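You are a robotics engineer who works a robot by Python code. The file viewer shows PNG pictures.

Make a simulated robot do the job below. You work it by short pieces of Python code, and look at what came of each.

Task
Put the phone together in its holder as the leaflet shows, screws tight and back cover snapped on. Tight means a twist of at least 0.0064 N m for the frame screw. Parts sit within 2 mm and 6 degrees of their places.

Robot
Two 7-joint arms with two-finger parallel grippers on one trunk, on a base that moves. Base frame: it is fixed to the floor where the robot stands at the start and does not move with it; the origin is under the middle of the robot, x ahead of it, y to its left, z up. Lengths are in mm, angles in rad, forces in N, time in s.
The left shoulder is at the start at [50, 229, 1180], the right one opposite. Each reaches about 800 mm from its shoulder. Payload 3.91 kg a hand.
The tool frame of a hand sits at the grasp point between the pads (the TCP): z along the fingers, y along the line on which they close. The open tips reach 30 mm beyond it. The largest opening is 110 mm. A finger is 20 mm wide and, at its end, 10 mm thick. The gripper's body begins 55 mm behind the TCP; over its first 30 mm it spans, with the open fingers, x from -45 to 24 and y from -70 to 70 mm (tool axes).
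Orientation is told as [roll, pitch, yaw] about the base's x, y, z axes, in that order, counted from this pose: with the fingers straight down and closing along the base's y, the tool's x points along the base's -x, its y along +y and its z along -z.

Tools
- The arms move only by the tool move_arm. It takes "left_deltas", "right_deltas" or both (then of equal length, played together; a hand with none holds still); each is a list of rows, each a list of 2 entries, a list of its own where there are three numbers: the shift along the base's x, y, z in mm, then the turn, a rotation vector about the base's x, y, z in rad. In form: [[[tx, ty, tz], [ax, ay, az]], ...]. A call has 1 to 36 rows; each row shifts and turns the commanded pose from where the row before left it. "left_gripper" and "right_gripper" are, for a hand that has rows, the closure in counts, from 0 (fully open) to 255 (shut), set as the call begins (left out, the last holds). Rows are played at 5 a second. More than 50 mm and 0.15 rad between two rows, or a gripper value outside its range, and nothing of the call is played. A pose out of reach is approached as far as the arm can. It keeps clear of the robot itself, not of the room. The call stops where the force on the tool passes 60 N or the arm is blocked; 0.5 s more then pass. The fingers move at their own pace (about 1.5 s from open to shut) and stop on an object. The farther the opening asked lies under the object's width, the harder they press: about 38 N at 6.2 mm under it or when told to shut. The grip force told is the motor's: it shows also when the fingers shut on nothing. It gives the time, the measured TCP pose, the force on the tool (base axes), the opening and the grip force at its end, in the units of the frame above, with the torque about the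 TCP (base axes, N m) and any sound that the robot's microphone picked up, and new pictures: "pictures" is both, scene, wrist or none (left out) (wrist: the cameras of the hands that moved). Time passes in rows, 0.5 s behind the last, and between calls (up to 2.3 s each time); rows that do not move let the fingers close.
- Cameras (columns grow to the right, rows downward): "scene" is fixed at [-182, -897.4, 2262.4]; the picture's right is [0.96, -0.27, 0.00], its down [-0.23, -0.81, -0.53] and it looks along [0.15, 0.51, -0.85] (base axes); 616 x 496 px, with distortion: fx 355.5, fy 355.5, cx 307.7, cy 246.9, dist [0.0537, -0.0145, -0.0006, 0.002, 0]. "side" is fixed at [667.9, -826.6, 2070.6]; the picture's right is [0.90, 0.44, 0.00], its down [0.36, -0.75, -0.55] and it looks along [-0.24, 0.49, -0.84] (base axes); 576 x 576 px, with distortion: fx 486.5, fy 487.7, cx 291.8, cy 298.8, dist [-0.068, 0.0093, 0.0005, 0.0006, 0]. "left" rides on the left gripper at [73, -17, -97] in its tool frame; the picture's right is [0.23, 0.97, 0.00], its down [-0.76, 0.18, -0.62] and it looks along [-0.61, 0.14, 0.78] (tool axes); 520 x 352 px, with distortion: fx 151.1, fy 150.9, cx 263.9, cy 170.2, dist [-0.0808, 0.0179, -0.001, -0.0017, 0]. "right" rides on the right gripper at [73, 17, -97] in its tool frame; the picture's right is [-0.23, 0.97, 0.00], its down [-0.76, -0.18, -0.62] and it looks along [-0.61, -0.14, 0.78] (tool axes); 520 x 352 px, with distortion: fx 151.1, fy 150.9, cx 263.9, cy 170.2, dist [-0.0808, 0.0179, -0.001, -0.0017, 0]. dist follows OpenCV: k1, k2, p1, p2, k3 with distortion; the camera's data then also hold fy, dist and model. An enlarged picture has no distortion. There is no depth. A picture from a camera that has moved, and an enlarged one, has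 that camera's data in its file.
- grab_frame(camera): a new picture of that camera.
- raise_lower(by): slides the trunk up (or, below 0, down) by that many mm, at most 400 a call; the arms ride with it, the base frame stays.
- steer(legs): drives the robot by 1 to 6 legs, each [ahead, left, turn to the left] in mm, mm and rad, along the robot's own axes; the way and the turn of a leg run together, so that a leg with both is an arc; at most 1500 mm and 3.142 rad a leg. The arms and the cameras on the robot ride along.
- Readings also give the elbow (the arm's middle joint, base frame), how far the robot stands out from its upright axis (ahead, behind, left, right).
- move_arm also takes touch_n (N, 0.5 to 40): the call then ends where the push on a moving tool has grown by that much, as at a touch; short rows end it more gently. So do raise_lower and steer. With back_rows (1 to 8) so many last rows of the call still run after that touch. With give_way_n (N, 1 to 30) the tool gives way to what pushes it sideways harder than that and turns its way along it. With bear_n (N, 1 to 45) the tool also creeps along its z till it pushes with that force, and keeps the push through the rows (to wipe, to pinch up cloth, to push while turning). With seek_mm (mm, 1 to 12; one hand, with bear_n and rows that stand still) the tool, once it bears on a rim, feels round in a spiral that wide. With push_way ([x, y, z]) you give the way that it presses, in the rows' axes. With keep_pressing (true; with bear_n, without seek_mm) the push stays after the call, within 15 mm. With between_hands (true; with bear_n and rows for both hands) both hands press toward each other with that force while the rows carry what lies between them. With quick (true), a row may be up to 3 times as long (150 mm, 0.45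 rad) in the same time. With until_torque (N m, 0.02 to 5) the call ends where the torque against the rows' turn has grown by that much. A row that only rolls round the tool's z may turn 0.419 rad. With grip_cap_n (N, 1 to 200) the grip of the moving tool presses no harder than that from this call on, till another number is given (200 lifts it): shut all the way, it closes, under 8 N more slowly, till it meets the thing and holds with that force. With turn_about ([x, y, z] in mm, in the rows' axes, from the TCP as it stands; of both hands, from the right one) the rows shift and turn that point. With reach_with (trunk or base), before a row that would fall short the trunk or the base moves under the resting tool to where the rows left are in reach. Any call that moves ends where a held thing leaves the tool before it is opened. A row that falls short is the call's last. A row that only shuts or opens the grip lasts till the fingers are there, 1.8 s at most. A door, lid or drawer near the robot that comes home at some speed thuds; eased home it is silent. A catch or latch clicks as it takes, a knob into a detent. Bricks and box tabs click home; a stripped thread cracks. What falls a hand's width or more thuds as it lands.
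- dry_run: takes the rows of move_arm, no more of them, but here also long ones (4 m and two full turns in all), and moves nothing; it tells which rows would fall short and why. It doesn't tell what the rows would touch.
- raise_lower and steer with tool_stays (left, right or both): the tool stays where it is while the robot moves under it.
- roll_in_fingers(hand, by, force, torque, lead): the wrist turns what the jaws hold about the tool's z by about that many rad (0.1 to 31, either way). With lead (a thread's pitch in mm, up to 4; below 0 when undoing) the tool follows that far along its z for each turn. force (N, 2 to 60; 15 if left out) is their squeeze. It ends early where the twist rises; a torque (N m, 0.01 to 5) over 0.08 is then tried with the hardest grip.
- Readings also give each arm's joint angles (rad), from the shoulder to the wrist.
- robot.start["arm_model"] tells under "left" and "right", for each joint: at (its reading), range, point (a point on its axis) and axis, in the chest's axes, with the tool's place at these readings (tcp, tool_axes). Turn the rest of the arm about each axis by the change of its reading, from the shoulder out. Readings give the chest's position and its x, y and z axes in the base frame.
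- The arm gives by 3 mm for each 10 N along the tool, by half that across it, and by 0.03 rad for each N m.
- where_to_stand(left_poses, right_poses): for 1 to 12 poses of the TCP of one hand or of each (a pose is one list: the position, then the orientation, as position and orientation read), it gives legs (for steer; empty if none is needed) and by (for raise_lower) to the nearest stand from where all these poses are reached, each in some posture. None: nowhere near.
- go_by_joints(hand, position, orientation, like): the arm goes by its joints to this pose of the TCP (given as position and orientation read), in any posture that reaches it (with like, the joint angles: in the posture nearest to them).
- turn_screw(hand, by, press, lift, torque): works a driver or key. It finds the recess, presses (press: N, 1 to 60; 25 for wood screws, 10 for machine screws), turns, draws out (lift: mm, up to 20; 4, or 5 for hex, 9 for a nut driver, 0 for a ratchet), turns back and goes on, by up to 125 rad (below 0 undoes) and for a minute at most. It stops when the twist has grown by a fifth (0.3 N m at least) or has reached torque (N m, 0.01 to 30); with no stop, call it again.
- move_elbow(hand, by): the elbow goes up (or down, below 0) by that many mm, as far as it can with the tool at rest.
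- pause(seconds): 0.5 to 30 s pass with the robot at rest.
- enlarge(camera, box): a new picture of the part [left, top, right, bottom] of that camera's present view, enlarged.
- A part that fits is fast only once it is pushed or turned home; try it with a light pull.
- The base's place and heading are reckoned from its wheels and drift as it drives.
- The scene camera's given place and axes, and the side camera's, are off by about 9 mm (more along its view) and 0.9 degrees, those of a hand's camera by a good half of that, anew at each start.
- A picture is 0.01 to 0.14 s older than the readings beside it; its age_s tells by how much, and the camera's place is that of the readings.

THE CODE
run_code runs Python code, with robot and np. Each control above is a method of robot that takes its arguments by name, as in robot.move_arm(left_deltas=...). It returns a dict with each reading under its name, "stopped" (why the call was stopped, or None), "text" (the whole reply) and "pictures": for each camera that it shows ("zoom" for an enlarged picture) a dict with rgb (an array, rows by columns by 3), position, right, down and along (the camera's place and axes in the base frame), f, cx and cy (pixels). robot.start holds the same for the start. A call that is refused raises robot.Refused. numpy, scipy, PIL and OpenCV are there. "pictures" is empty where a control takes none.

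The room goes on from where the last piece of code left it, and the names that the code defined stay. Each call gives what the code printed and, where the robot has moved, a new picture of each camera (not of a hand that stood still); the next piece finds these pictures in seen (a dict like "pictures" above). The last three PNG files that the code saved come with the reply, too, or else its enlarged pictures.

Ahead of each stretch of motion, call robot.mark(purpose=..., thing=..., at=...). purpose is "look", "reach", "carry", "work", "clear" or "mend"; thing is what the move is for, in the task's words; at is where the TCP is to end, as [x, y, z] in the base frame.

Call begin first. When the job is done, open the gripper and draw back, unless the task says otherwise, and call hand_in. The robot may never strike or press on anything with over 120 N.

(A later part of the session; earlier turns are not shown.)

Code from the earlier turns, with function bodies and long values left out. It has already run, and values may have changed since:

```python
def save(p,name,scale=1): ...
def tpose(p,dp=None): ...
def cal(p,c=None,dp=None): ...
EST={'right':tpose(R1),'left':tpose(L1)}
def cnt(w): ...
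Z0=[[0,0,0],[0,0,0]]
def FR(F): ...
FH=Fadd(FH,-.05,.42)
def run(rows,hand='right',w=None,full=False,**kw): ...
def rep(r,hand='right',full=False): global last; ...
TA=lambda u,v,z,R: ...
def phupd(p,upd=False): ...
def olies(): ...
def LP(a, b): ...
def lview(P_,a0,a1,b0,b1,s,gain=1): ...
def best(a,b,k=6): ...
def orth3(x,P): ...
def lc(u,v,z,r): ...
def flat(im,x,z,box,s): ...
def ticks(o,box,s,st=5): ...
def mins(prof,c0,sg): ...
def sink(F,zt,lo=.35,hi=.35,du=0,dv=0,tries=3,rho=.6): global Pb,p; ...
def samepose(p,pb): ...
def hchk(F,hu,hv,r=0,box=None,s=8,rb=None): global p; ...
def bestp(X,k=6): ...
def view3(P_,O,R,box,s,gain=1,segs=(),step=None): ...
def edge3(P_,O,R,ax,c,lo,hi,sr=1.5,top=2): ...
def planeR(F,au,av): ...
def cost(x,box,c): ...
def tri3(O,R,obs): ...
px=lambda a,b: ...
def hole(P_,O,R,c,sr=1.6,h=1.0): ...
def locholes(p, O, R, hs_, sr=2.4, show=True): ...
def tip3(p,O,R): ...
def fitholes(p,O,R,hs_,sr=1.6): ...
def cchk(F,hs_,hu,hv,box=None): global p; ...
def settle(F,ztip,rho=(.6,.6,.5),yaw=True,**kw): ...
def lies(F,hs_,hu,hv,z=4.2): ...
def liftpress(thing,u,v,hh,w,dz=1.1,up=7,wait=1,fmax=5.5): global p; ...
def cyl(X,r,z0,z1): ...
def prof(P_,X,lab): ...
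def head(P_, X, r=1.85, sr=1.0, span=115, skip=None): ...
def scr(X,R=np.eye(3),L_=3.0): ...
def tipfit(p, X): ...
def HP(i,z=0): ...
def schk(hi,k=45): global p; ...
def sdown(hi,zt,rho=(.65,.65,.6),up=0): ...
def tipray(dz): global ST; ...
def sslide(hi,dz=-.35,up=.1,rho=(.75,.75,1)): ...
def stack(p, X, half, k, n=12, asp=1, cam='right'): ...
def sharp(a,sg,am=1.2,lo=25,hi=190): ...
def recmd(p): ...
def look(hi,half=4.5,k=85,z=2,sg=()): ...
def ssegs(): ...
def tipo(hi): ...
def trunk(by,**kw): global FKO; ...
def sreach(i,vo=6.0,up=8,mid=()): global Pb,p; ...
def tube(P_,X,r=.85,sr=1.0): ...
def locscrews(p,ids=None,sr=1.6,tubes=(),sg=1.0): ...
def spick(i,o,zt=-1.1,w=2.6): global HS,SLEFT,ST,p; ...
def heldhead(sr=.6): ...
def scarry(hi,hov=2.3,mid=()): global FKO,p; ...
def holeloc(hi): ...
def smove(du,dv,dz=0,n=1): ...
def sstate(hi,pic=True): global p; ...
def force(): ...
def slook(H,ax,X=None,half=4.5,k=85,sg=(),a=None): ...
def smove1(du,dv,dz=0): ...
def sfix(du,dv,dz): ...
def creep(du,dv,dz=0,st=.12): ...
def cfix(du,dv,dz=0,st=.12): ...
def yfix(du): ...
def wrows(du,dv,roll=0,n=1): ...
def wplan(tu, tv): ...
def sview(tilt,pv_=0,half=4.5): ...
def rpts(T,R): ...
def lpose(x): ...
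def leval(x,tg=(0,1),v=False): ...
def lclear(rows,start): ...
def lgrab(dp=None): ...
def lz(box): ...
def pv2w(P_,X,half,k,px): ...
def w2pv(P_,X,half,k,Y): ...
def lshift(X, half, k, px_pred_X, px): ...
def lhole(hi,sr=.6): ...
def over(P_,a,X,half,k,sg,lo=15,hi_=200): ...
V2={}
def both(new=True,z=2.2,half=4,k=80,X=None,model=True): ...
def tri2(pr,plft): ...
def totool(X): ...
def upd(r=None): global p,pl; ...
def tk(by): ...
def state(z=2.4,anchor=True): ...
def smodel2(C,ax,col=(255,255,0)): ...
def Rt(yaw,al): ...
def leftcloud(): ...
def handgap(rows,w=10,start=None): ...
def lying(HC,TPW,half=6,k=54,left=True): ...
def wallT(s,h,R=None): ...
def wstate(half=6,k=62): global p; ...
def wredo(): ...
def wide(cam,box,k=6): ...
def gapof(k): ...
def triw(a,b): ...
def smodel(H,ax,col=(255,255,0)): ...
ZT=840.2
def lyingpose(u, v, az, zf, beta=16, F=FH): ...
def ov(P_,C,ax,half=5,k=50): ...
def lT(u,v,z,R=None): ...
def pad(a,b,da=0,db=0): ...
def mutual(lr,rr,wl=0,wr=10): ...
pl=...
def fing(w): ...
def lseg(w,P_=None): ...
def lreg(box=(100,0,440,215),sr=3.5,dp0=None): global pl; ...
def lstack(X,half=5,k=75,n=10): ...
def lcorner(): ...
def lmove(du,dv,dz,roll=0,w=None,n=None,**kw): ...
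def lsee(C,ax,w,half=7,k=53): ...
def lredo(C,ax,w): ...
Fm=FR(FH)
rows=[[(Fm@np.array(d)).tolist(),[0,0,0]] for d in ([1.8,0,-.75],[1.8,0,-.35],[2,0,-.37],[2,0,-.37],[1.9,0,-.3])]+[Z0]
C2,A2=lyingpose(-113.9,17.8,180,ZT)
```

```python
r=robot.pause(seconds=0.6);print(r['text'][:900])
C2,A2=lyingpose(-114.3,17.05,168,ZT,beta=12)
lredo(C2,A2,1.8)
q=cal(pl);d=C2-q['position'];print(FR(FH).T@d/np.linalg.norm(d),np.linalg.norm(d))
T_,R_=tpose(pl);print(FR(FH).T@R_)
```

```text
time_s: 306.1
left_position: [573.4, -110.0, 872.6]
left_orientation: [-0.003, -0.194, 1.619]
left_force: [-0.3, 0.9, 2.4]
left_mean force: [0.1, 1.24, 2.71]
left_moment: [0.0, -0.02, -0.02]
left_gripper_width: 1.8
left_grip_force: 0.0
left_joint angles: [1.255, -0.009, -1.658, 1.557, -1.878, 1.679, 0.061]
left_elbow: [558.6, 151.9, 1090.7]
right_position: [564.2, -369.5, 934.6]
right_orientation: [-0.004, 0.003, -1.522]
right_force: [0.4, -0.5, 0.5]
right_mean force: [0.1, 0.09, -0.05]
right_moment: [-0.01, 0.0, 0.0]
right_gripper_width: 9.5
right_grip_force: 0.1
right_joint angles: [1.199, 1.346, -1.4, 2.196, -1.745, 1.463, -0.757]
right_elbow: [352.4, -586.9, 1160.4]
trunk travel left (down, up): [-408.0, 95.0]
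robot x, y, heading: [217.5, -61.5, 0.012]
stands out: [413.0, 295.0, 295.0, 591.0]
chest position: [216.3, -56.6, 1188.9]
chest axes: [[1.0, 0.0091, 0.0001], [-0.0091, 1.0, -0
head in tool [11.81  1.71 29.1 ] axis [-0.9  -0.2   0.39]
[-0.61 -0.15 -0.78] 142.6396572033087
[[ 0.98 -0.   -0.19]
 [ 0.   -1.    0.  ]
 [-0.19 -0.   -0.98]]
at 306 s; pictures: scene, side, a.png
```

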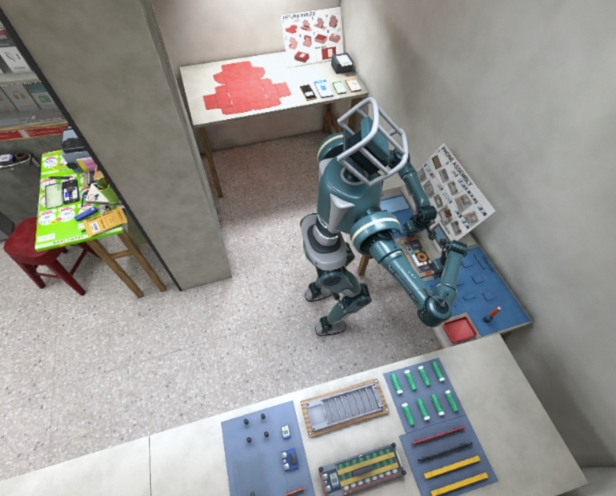

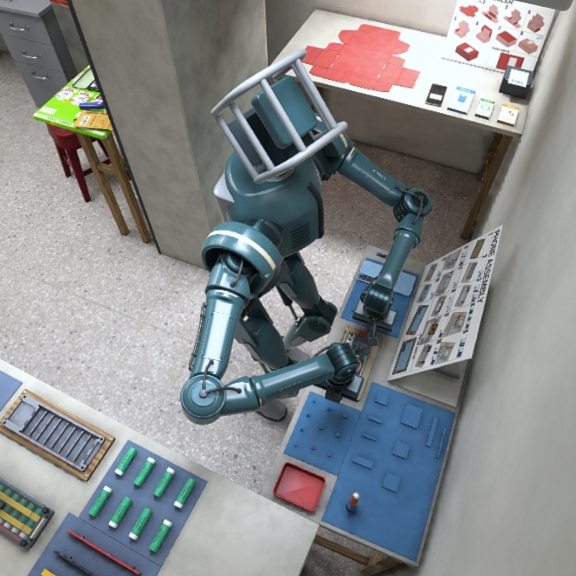

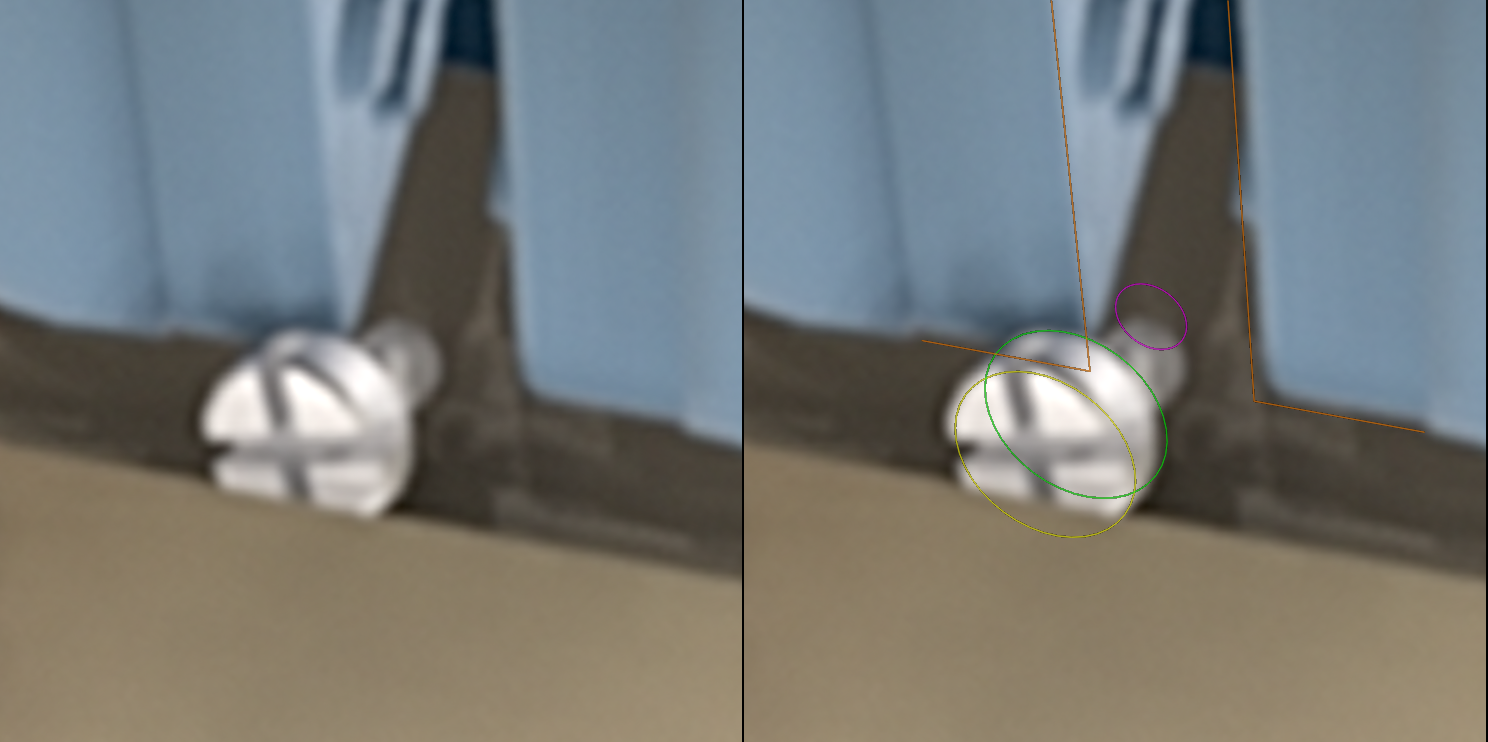

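```python
robot.mark(purpose='mend',thing='frame screw',at=lT(-116.3,18.7,2.8).tolist())
r=lmove(0,0,2.0,n=2)
c=lsee(C2,A2,1.8)
```

```text
t 306.8 pos [573.3, -110.2, 872.8] F [-0.2, 0.0, 0.9] M [0.03, 0.0, -0.02] w 1.8 g 0.0
left n 32 med 0.18 dp [-0.69  1.   -0.43] [ 0.01  0.03 -0.06] TCP [ 572.87 -109.83  873.23]
corner u,v,z [-115.93   18.67    1.42]
head in tool [11.49  1.62 29.36] axis [-0.9  -0.2   0.39]
at 307 s; pictures: scene, side, a.png
```

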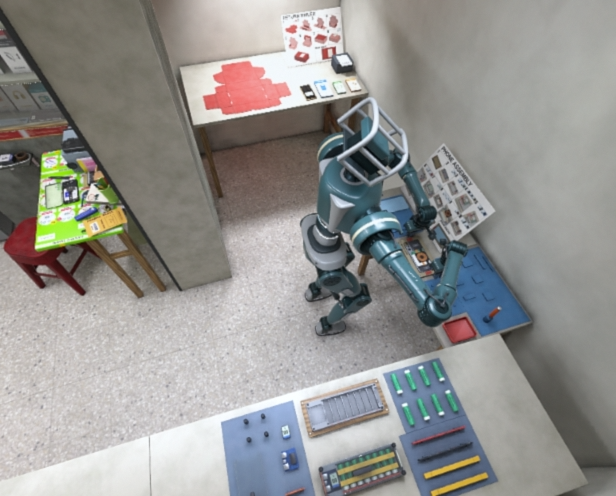

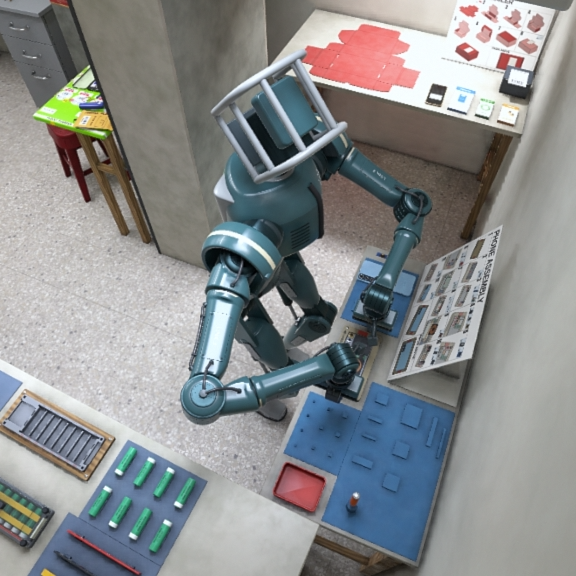

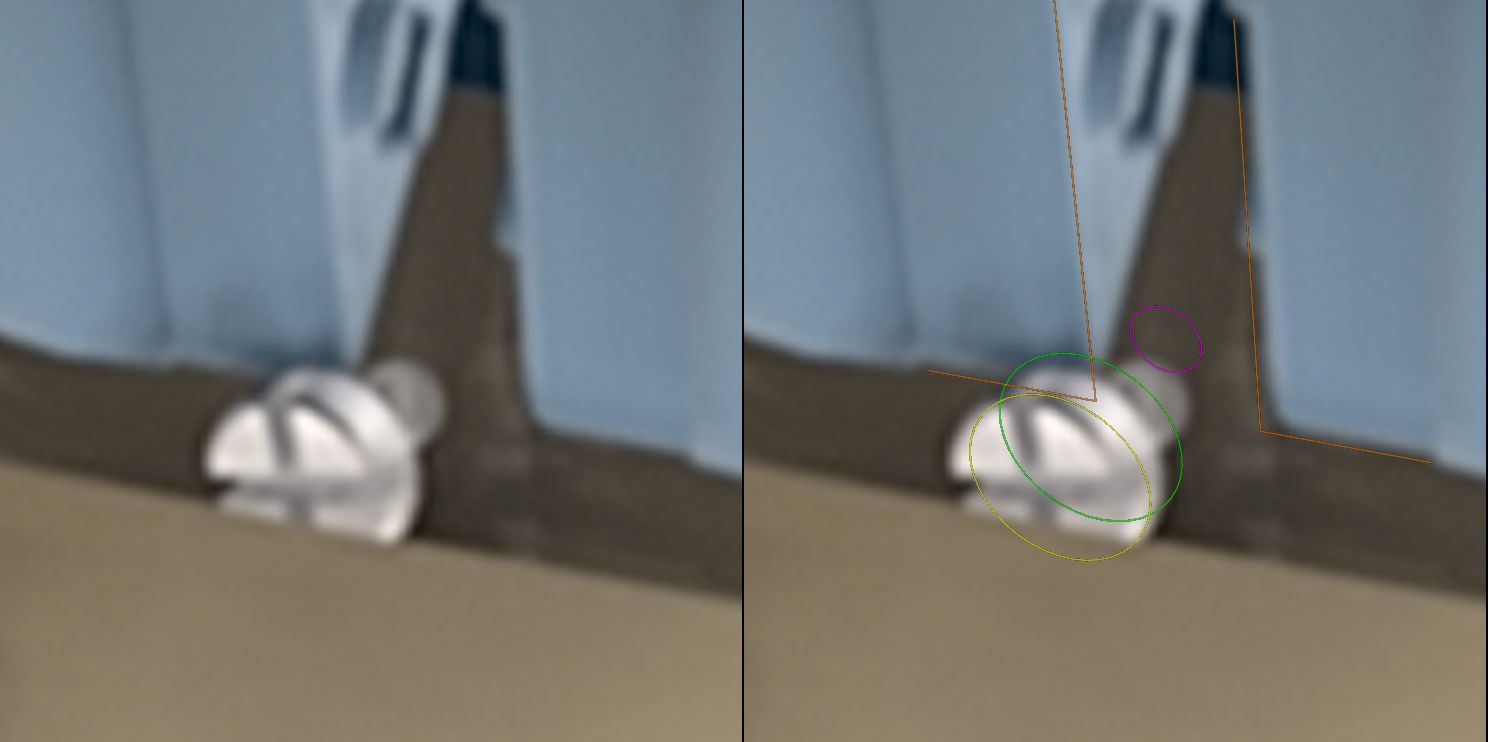

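```python
r=lmove(-.7,0,1.6,n=1)
c=lsee(C2,A2,1.8)
```

```text
t 307.3 pos [571.1, -109.0, 875.2] F [-0.7, -0.3, 1.1] M [0.03, 0.01, -0.02] w 1.8 g 0.1
left n 33 med 0.16 dp [ 0.53  1.72 -0.89] [-0.01 -0.07 -0.15] TCP [ 572.16 -108.44  875.27]
corner u,v,z [-117.34   18.05    3.46]
head in tool [13.26  1.   31.1 ] axis [-0.9  -0.2   0.39]
at 307 s; pictures: scene, side, a.png
```

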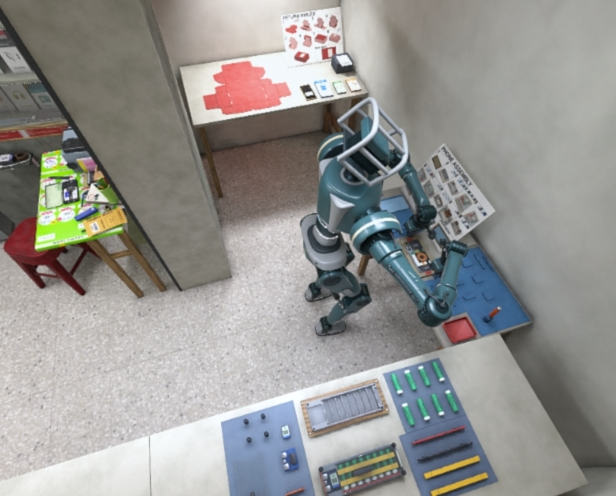

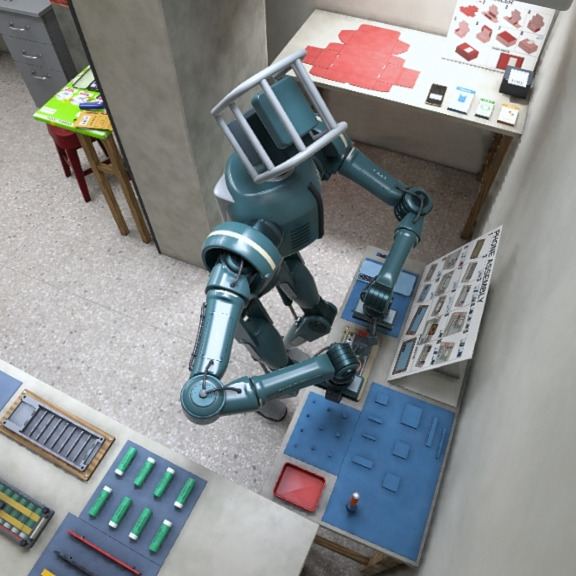

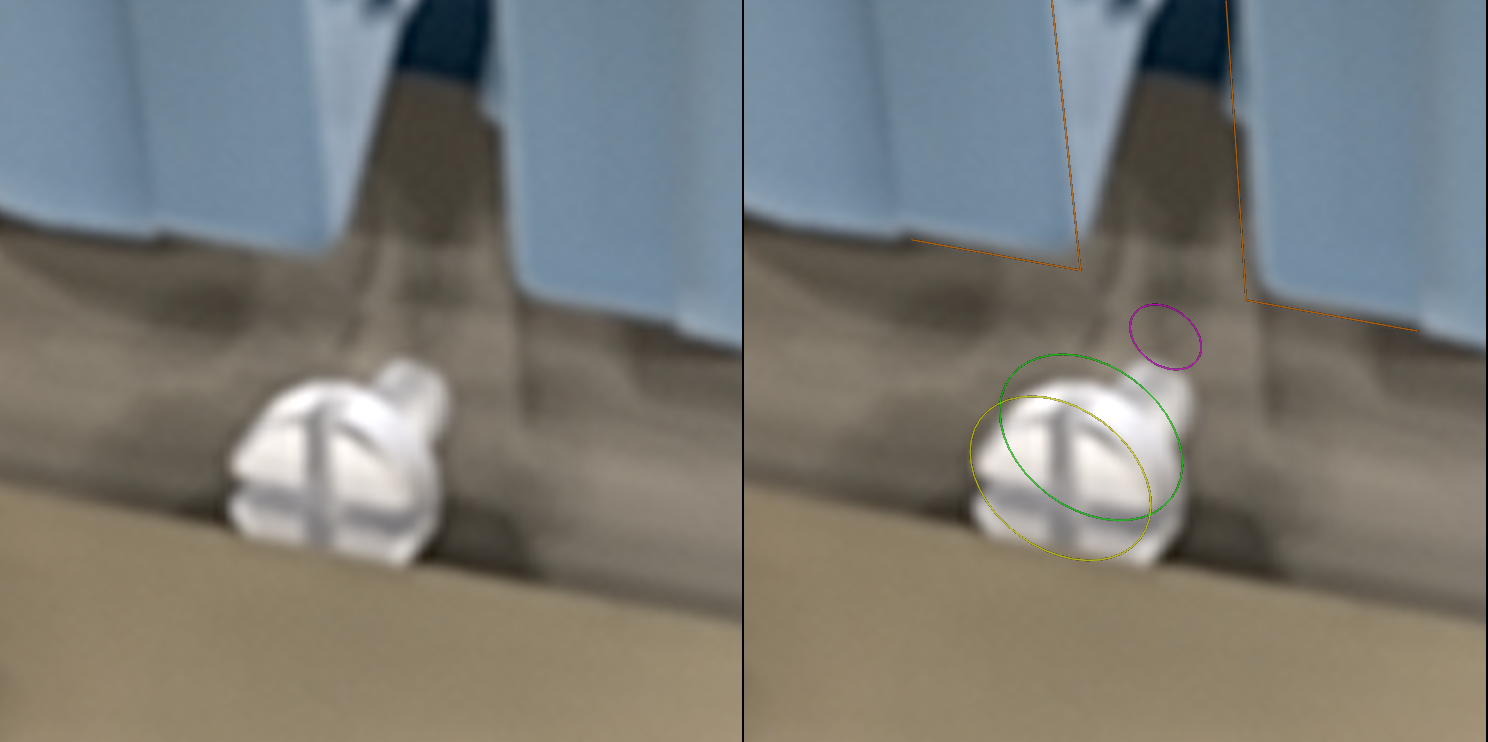

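```python
C2,A2=lyingpose(-113.6,17.2,168,ZT,beta=17)
lredo(C2,A2,1.8)
for w in (.4,.8,1.2,1.8,2.2): print(w,cnt(w))
```

```text
head in tool [13.95  0.85 30.95] axis [-0.86 -0.2   0.47]
0.4 254
0.8 253
1.2 252
1.8 251
2.2 250
at 307 s; pictures: a.png
```

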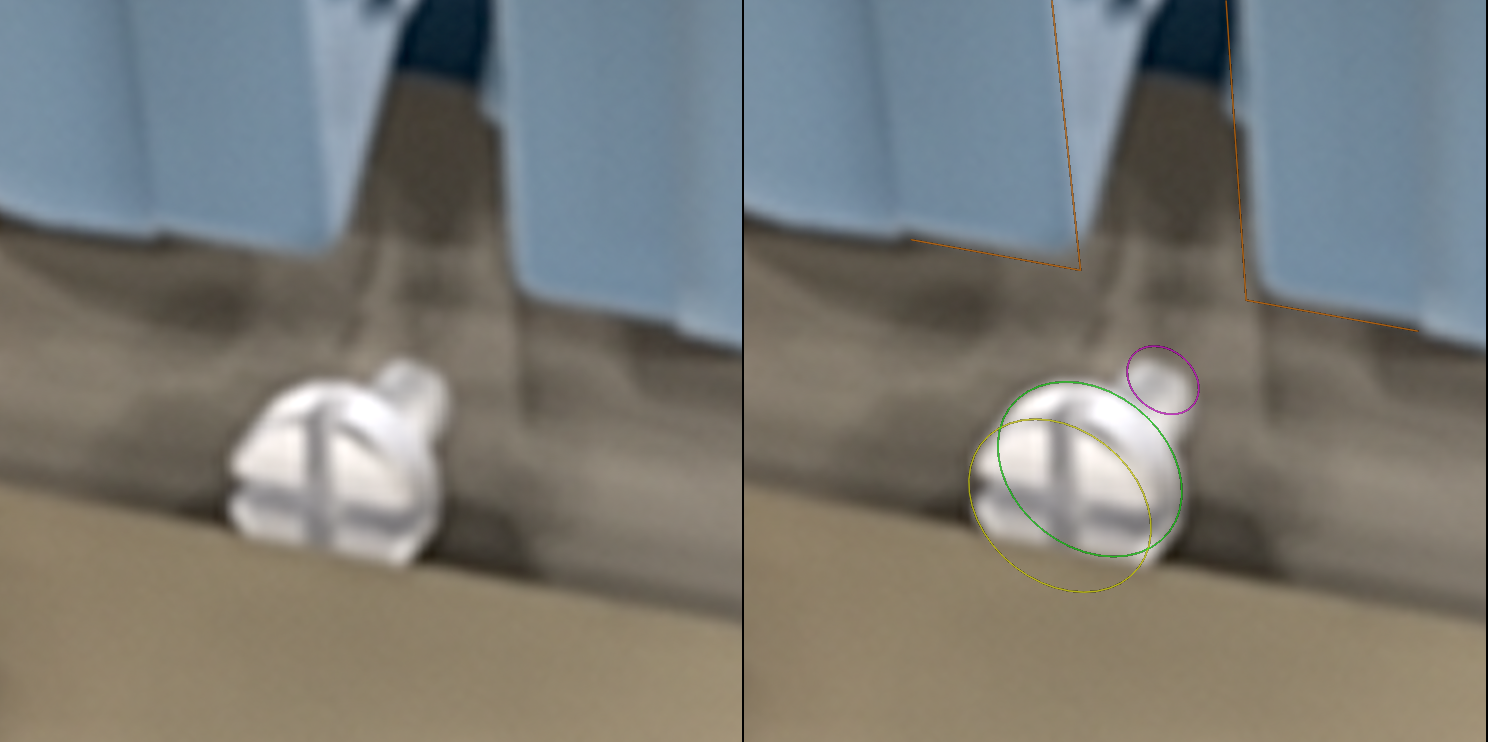

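```python
robot.mark(purpose='mend',thing='frame screw',at=lT(-115.9,17.8,0.2).tolist())
r=lmove(1.3,-.2,-1.7,w=5.2,n=1)
c=lsee(C2,A2,5.2)
```

```text
t 308.0 pos [571.2, -111.8, 872.9] F [-0.1, 0.0, 0.0] M [-0.01, 0.0, -0.02] w 5.9 g 0.1
left n 31 med 0.20 dp [ 0.49  2.13 -0.61] [-0.05  0.   -0.09] TCP [ 571.93 -110.07  872.9 ]
corner u,v,z [-115.74   17.73    1.09]
head in tool [11.93  0.52 28.93] axis [-0.86 -0.2   0.47]
at 308 s; pictures: scene, left, side, a.png
```

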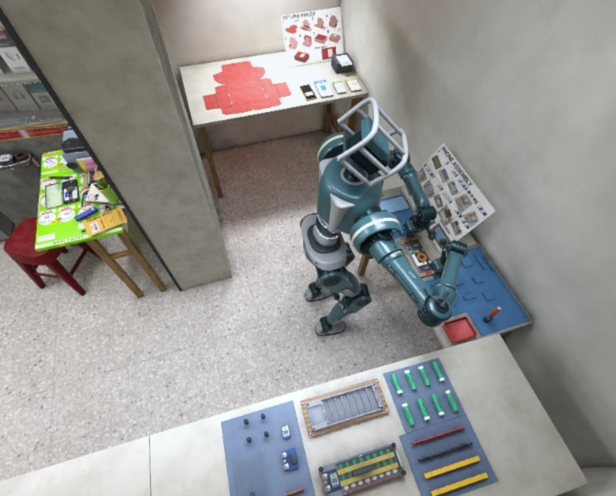

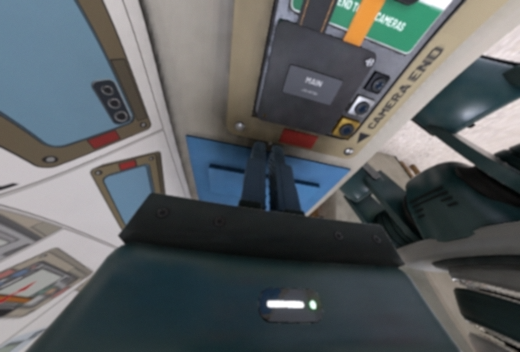

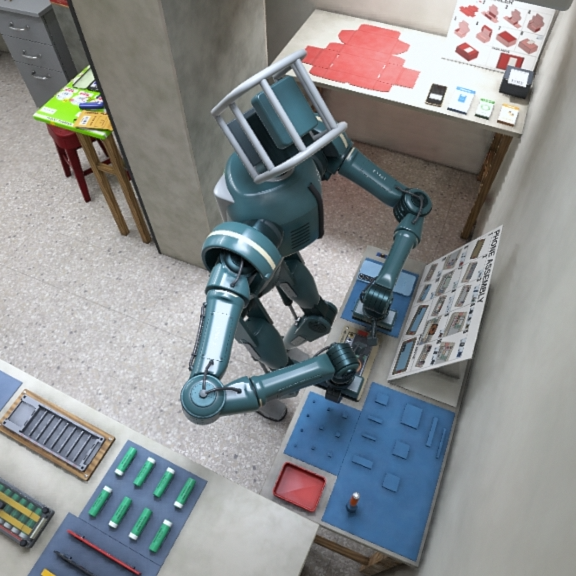

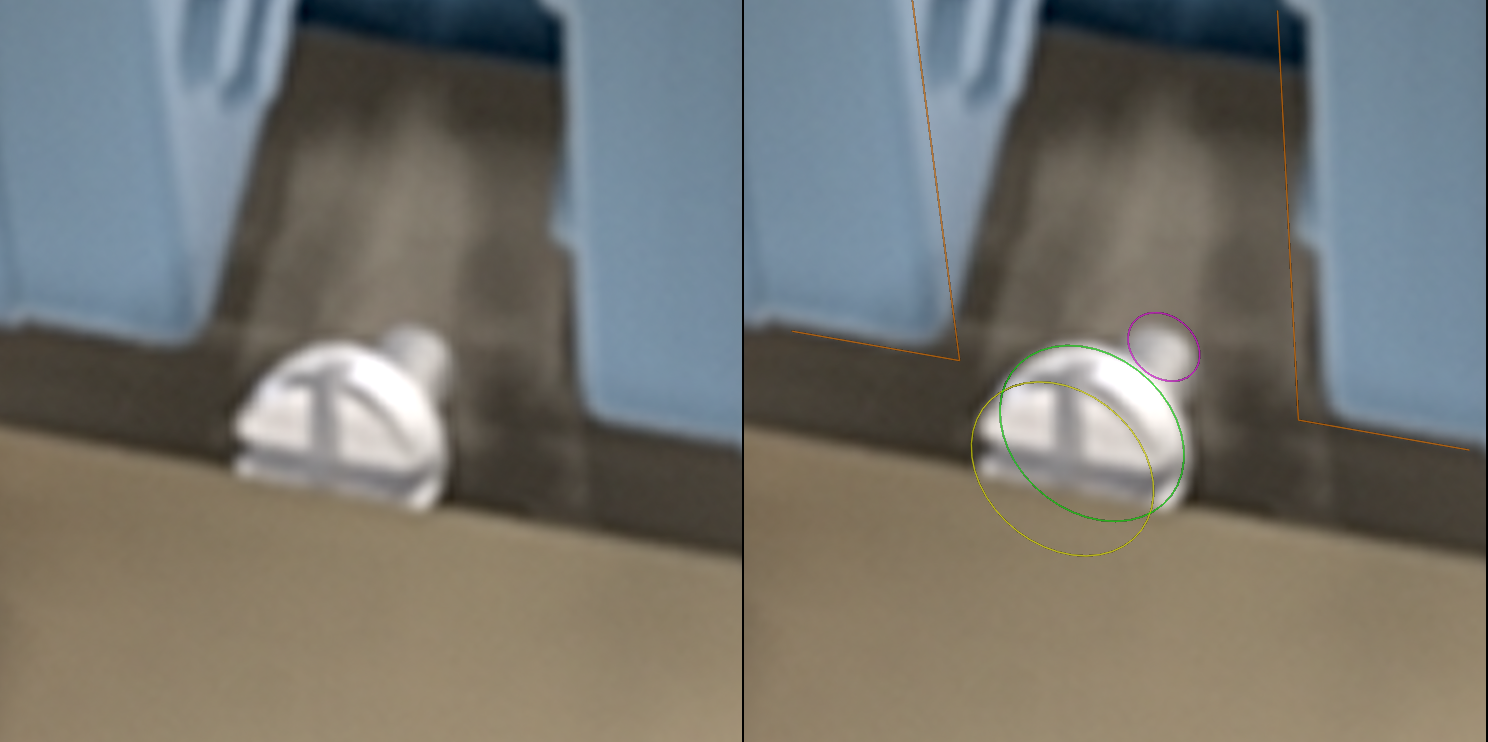

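```python
r=tk(-1.0)
c=lsee(C2,A2,5.2)
```

```text
t 308.7 pos [563.8, -370.0, 933.1] F [-0.6, 0.0, -0.5] M [0.0, -0.01, 0.02] w 9.5 g 0.1
left n 30 med 0.19 dp [ 0.49  2.16 -0.63] [-0.04  0.01 -0.09] TCP [ 571.92 -110.09  872.49]
corner u,v,z [-115.74   17.71    0.68]
head in tool [11.84  0.5  28.53] axis [-0.86 -0.2   0.47]
at 309 s; pictures: scene, side, a.png
```

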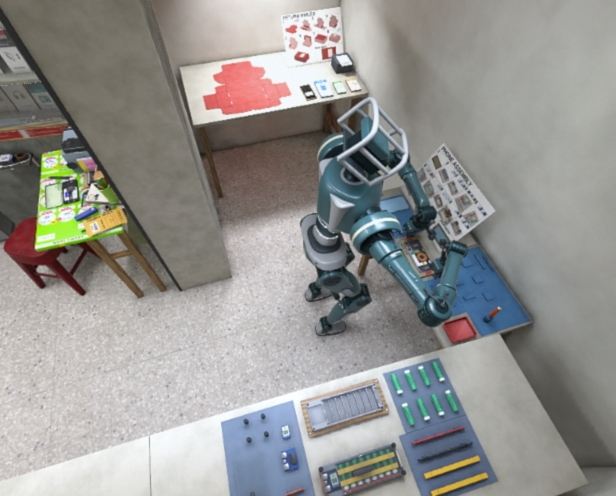

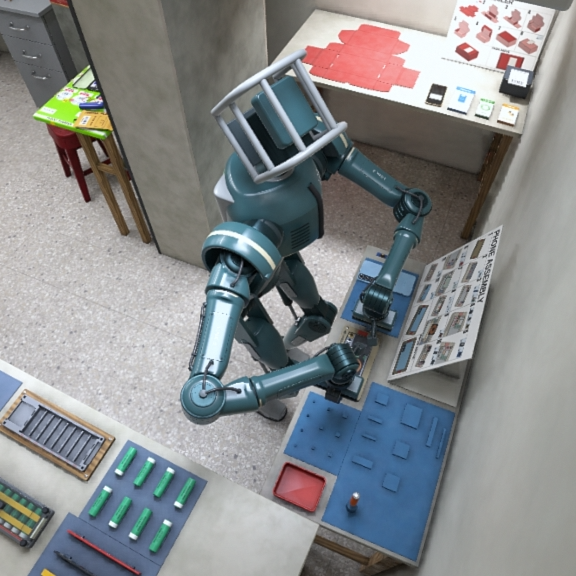

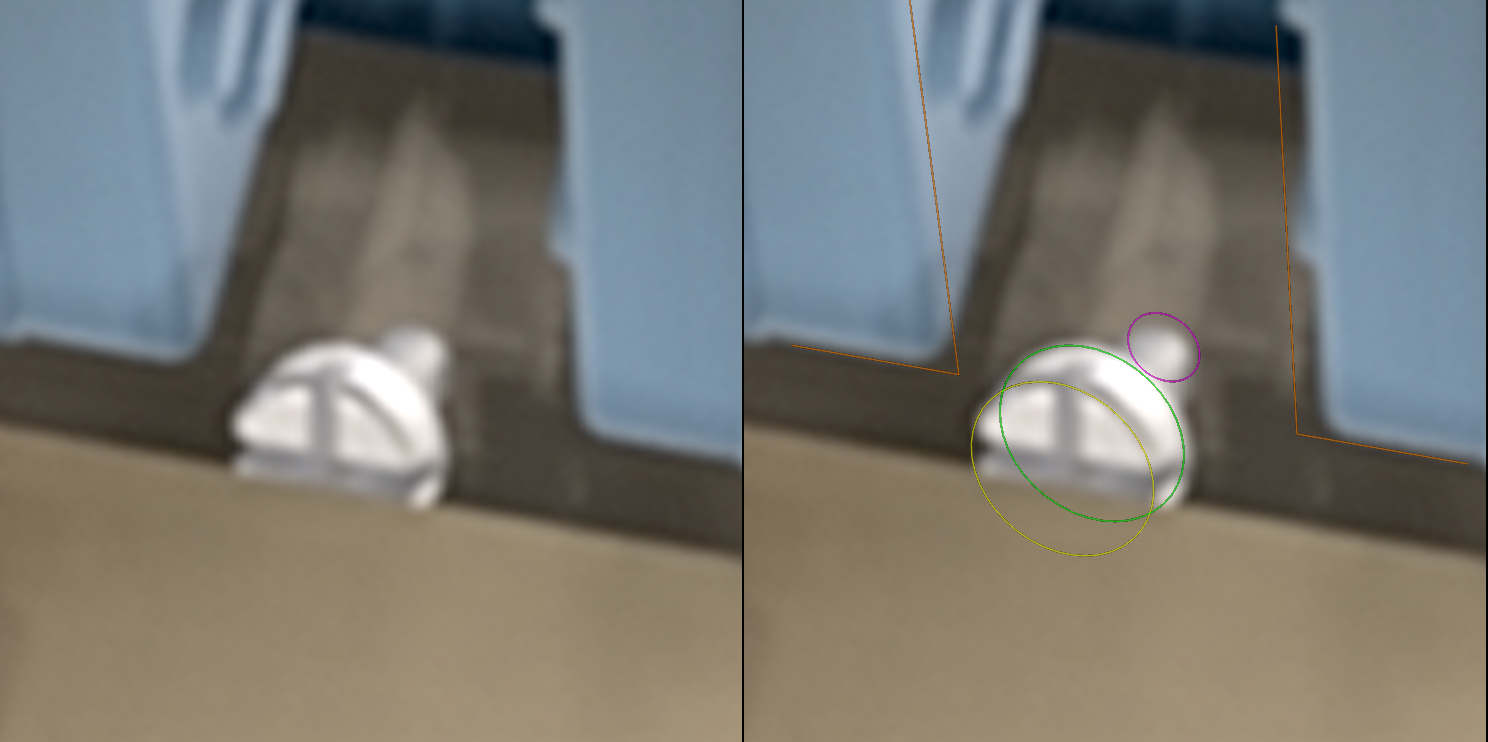

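```python
print(r['left_force'],r['left_position'])
if r['left_force'][2]<1.3:
    r=tk(-.7);print(r['left_force'],r['left_position'])
c=lsee(C2,A2,5.2)
```

```text
[0.9, -0.5, 2.6] [571.2, -111.9, 872.5]
left n 30 med 0.17 dp [ 0.49  2.16 -0.63] [-0.04  0.01 -0.09] TCP [ 571.92 -110.09  872.49]
corner u,v,z [-115.74   17.71    0.68]
head in tool [11.84  0.5  28.53] axis [-0.86 -0.2   0.47]
at 309 s; pictures: a.png
```

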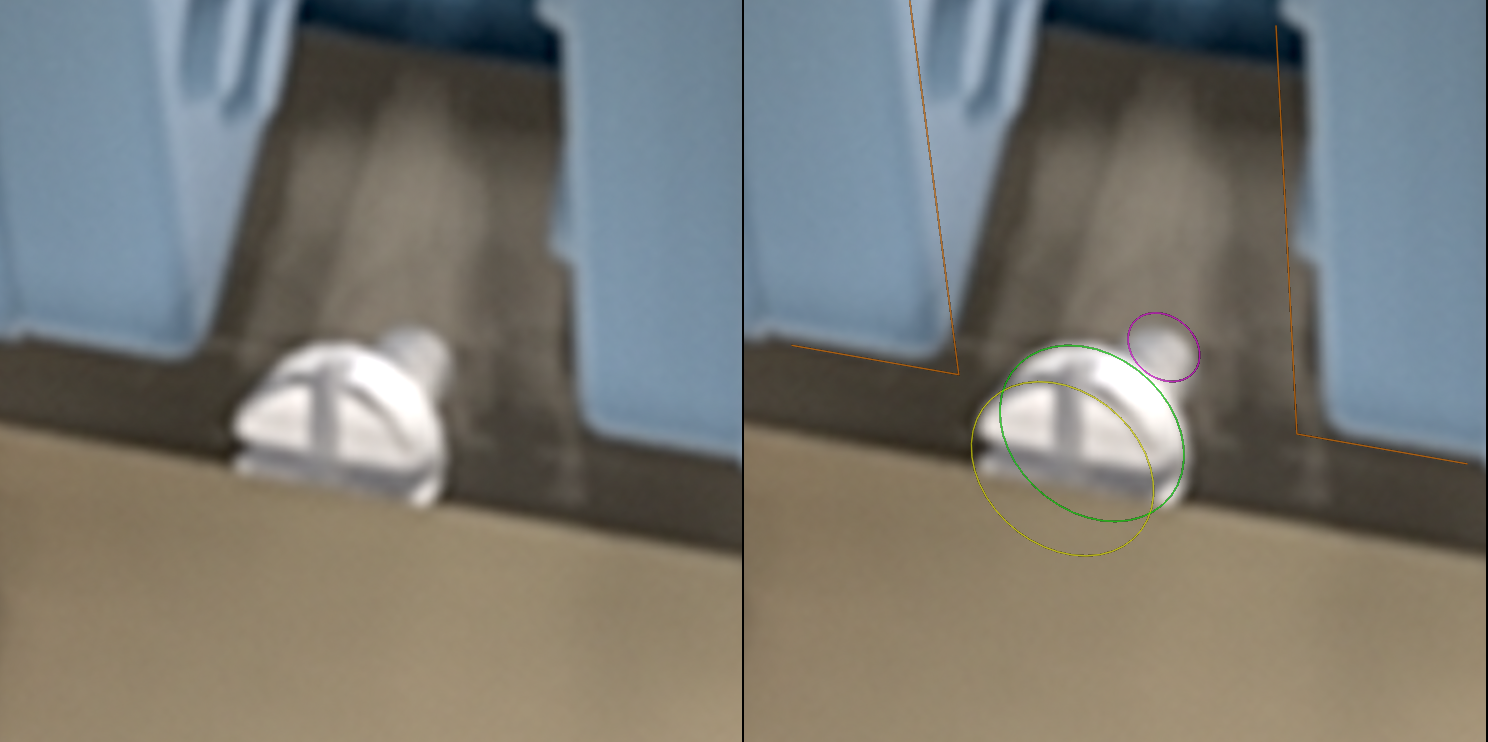

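```python
robot.mark(purpose='reach',thing='frame screw',at=tpose(pl)[0].tolist())
r=run([Z0]*5,hand='left',w=.43)
c=lsee(C2,A2,r['left_gripper_width'])
```

```text
t 310.1 pos [570.7, -112.1, 872.8] F [-0.64, 0.59, 3.67] M [0.01, 0.03, 0.04] w 0.0 g 29.7
left n 30 med 0.20 dp [ 0.44  2.15 -0.61] [-0.04  0.04 -0.04] TCP [ 571.47 -110.29  872.86]
corner u,v,z [-115.55   17.22    1.05]
head in tool [11.73  0.01 28.93] axis [-0.86 -0.2   0.47]
at 310 s; pictures: scene, left, side, a.png
```

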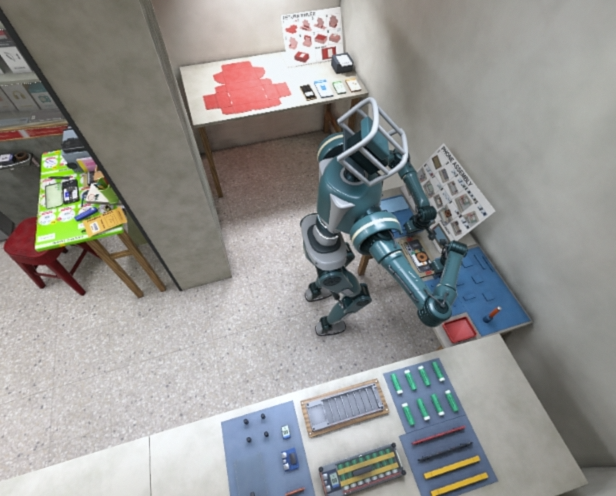

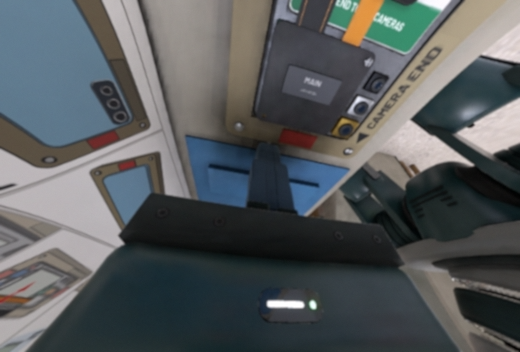

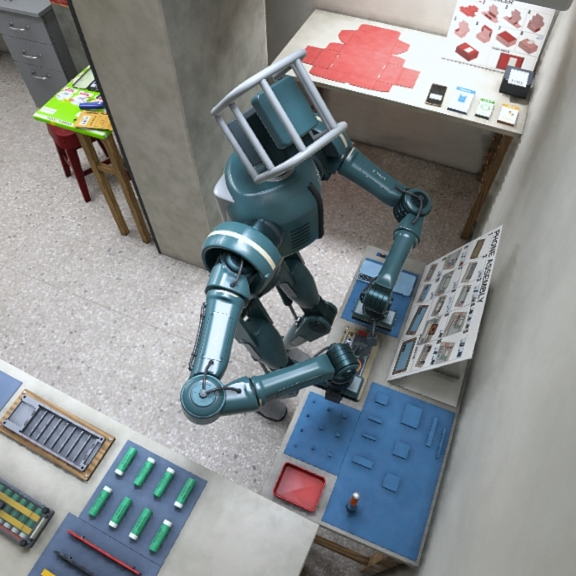

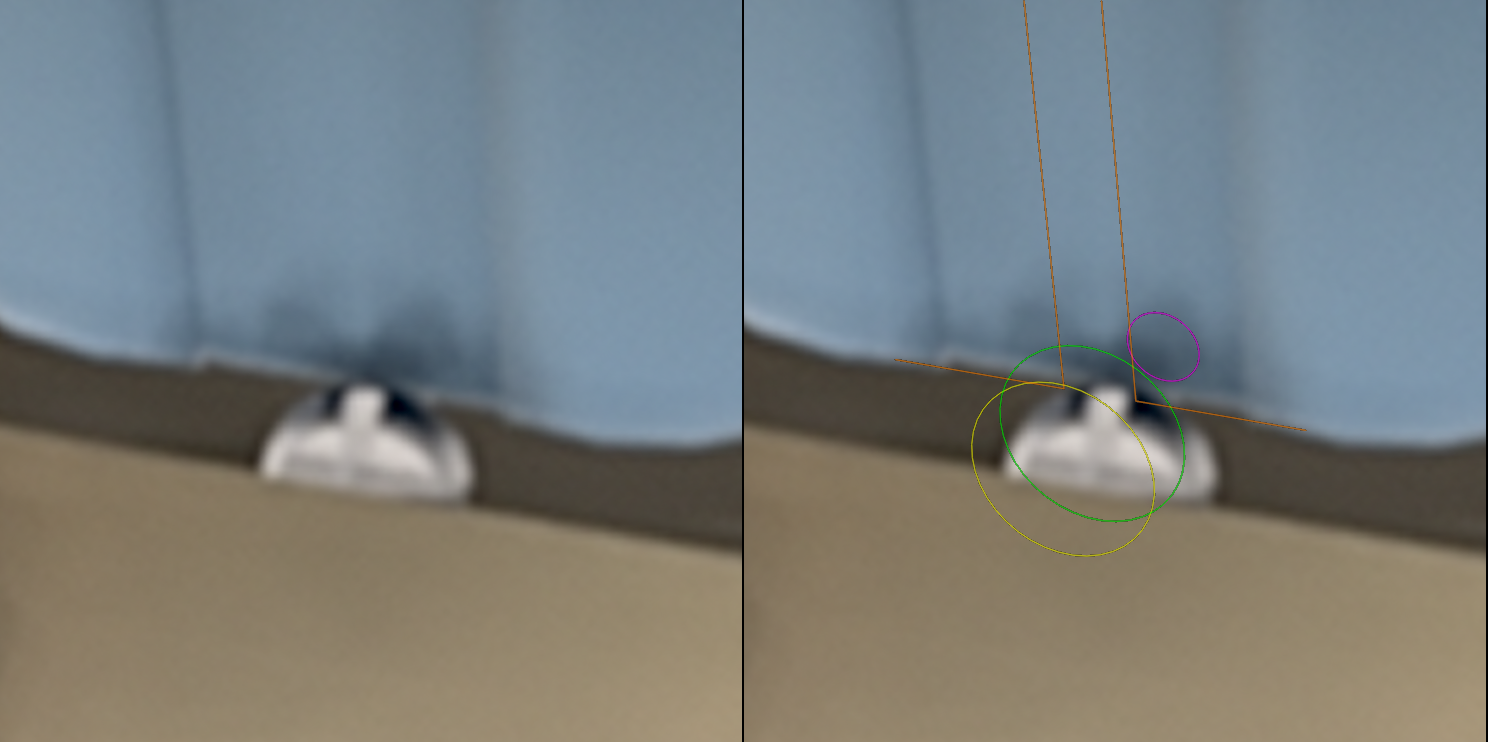

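```python
r=robot.pause(seconds=1.2);print(r['left_gripper_width'],r['left_grip_force'],r['left_mean force'])
c=lsee(C2,A2,r['left_gripper_width'])
```

```text
0.0 29.7 [-0.85, 0.16, 3.64]
left n 31 med 0.20 dp [ 0.53  2.15 -0.6 ] [-0.06  0.02 -0.04] TCP [ 571.61 -110.34  872.86]
corner u,v,z [-115.47   17.38    1.06]
head in tool [11.65  0.18 28.95] axis [-0.86 -0.2   0.47]
at 311 s; pictures: scene, side, a.png
```

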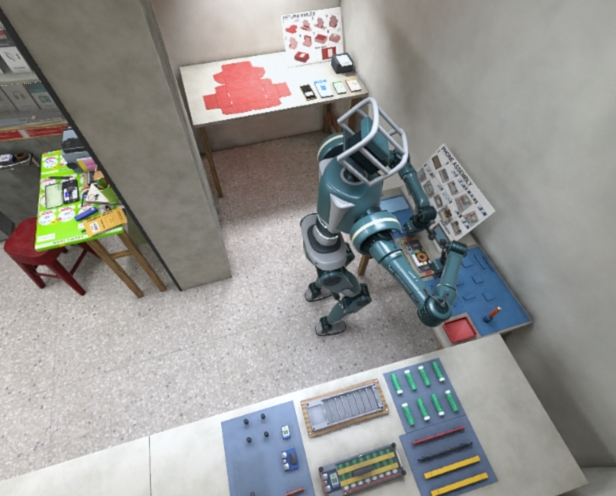

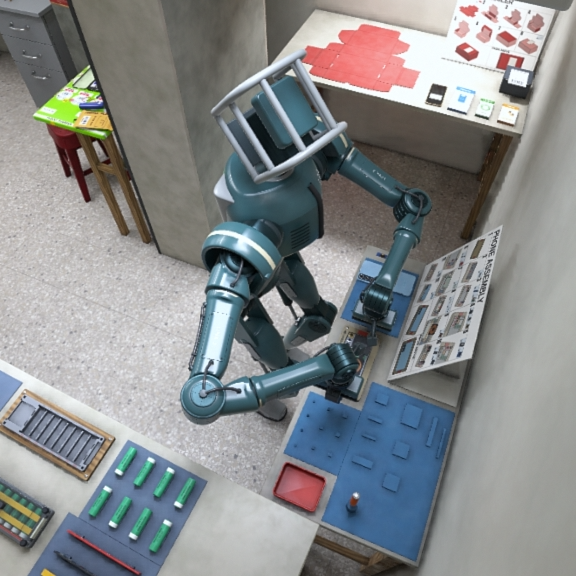

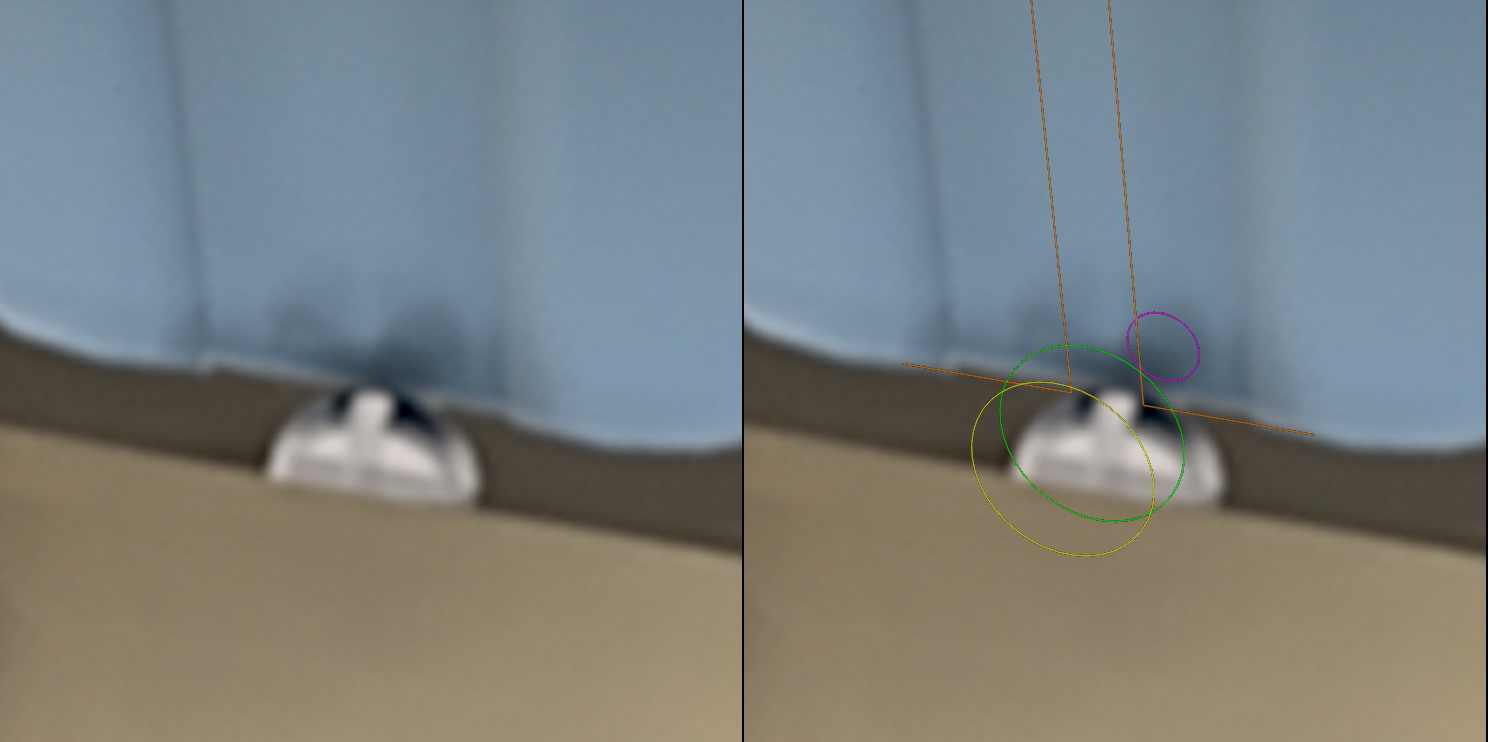

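```python
T0_,R0_=tpose(pl);hs_=np.array([12.4,0,29.3]);ax_=np.array([-.97,0,.24])
robot.mark(purpose='carry',thing='frame screw',at=(T0_+[0,0,8]).tolist())
r=lmove(-.5,0,8,n=4)
lreg();T_,R_=tpose(pl)
c=lsee(T_+R_@hs_,R_@ax_,0)
```

```text
t 312.4 pos [571.7, -110.5, 880.5] F [-0.4, 0.2, 0.1] M [-0.01, 0.0, 0.01] w 0.0 g 29.4
left n 33 med 0.15 dp [ 0.2   1.08 -0.89] [-0.03 -0.02 -0.07] TCP [ 571.72 -109.15  879.6 ]
left n 33 med 0.15 dp [ 0.19  1.08 -0.89] [-0.03 -0.03 -0.07] TCP [ 571.71 -109.15  879.59]
corner u,v,z [-116.66   17.55    7.79]
head in tool [12.4  -0.01 29.29] axis [-0.97  0.    0.24]
at 312 s; pictures: scene, left, side, a.png
```

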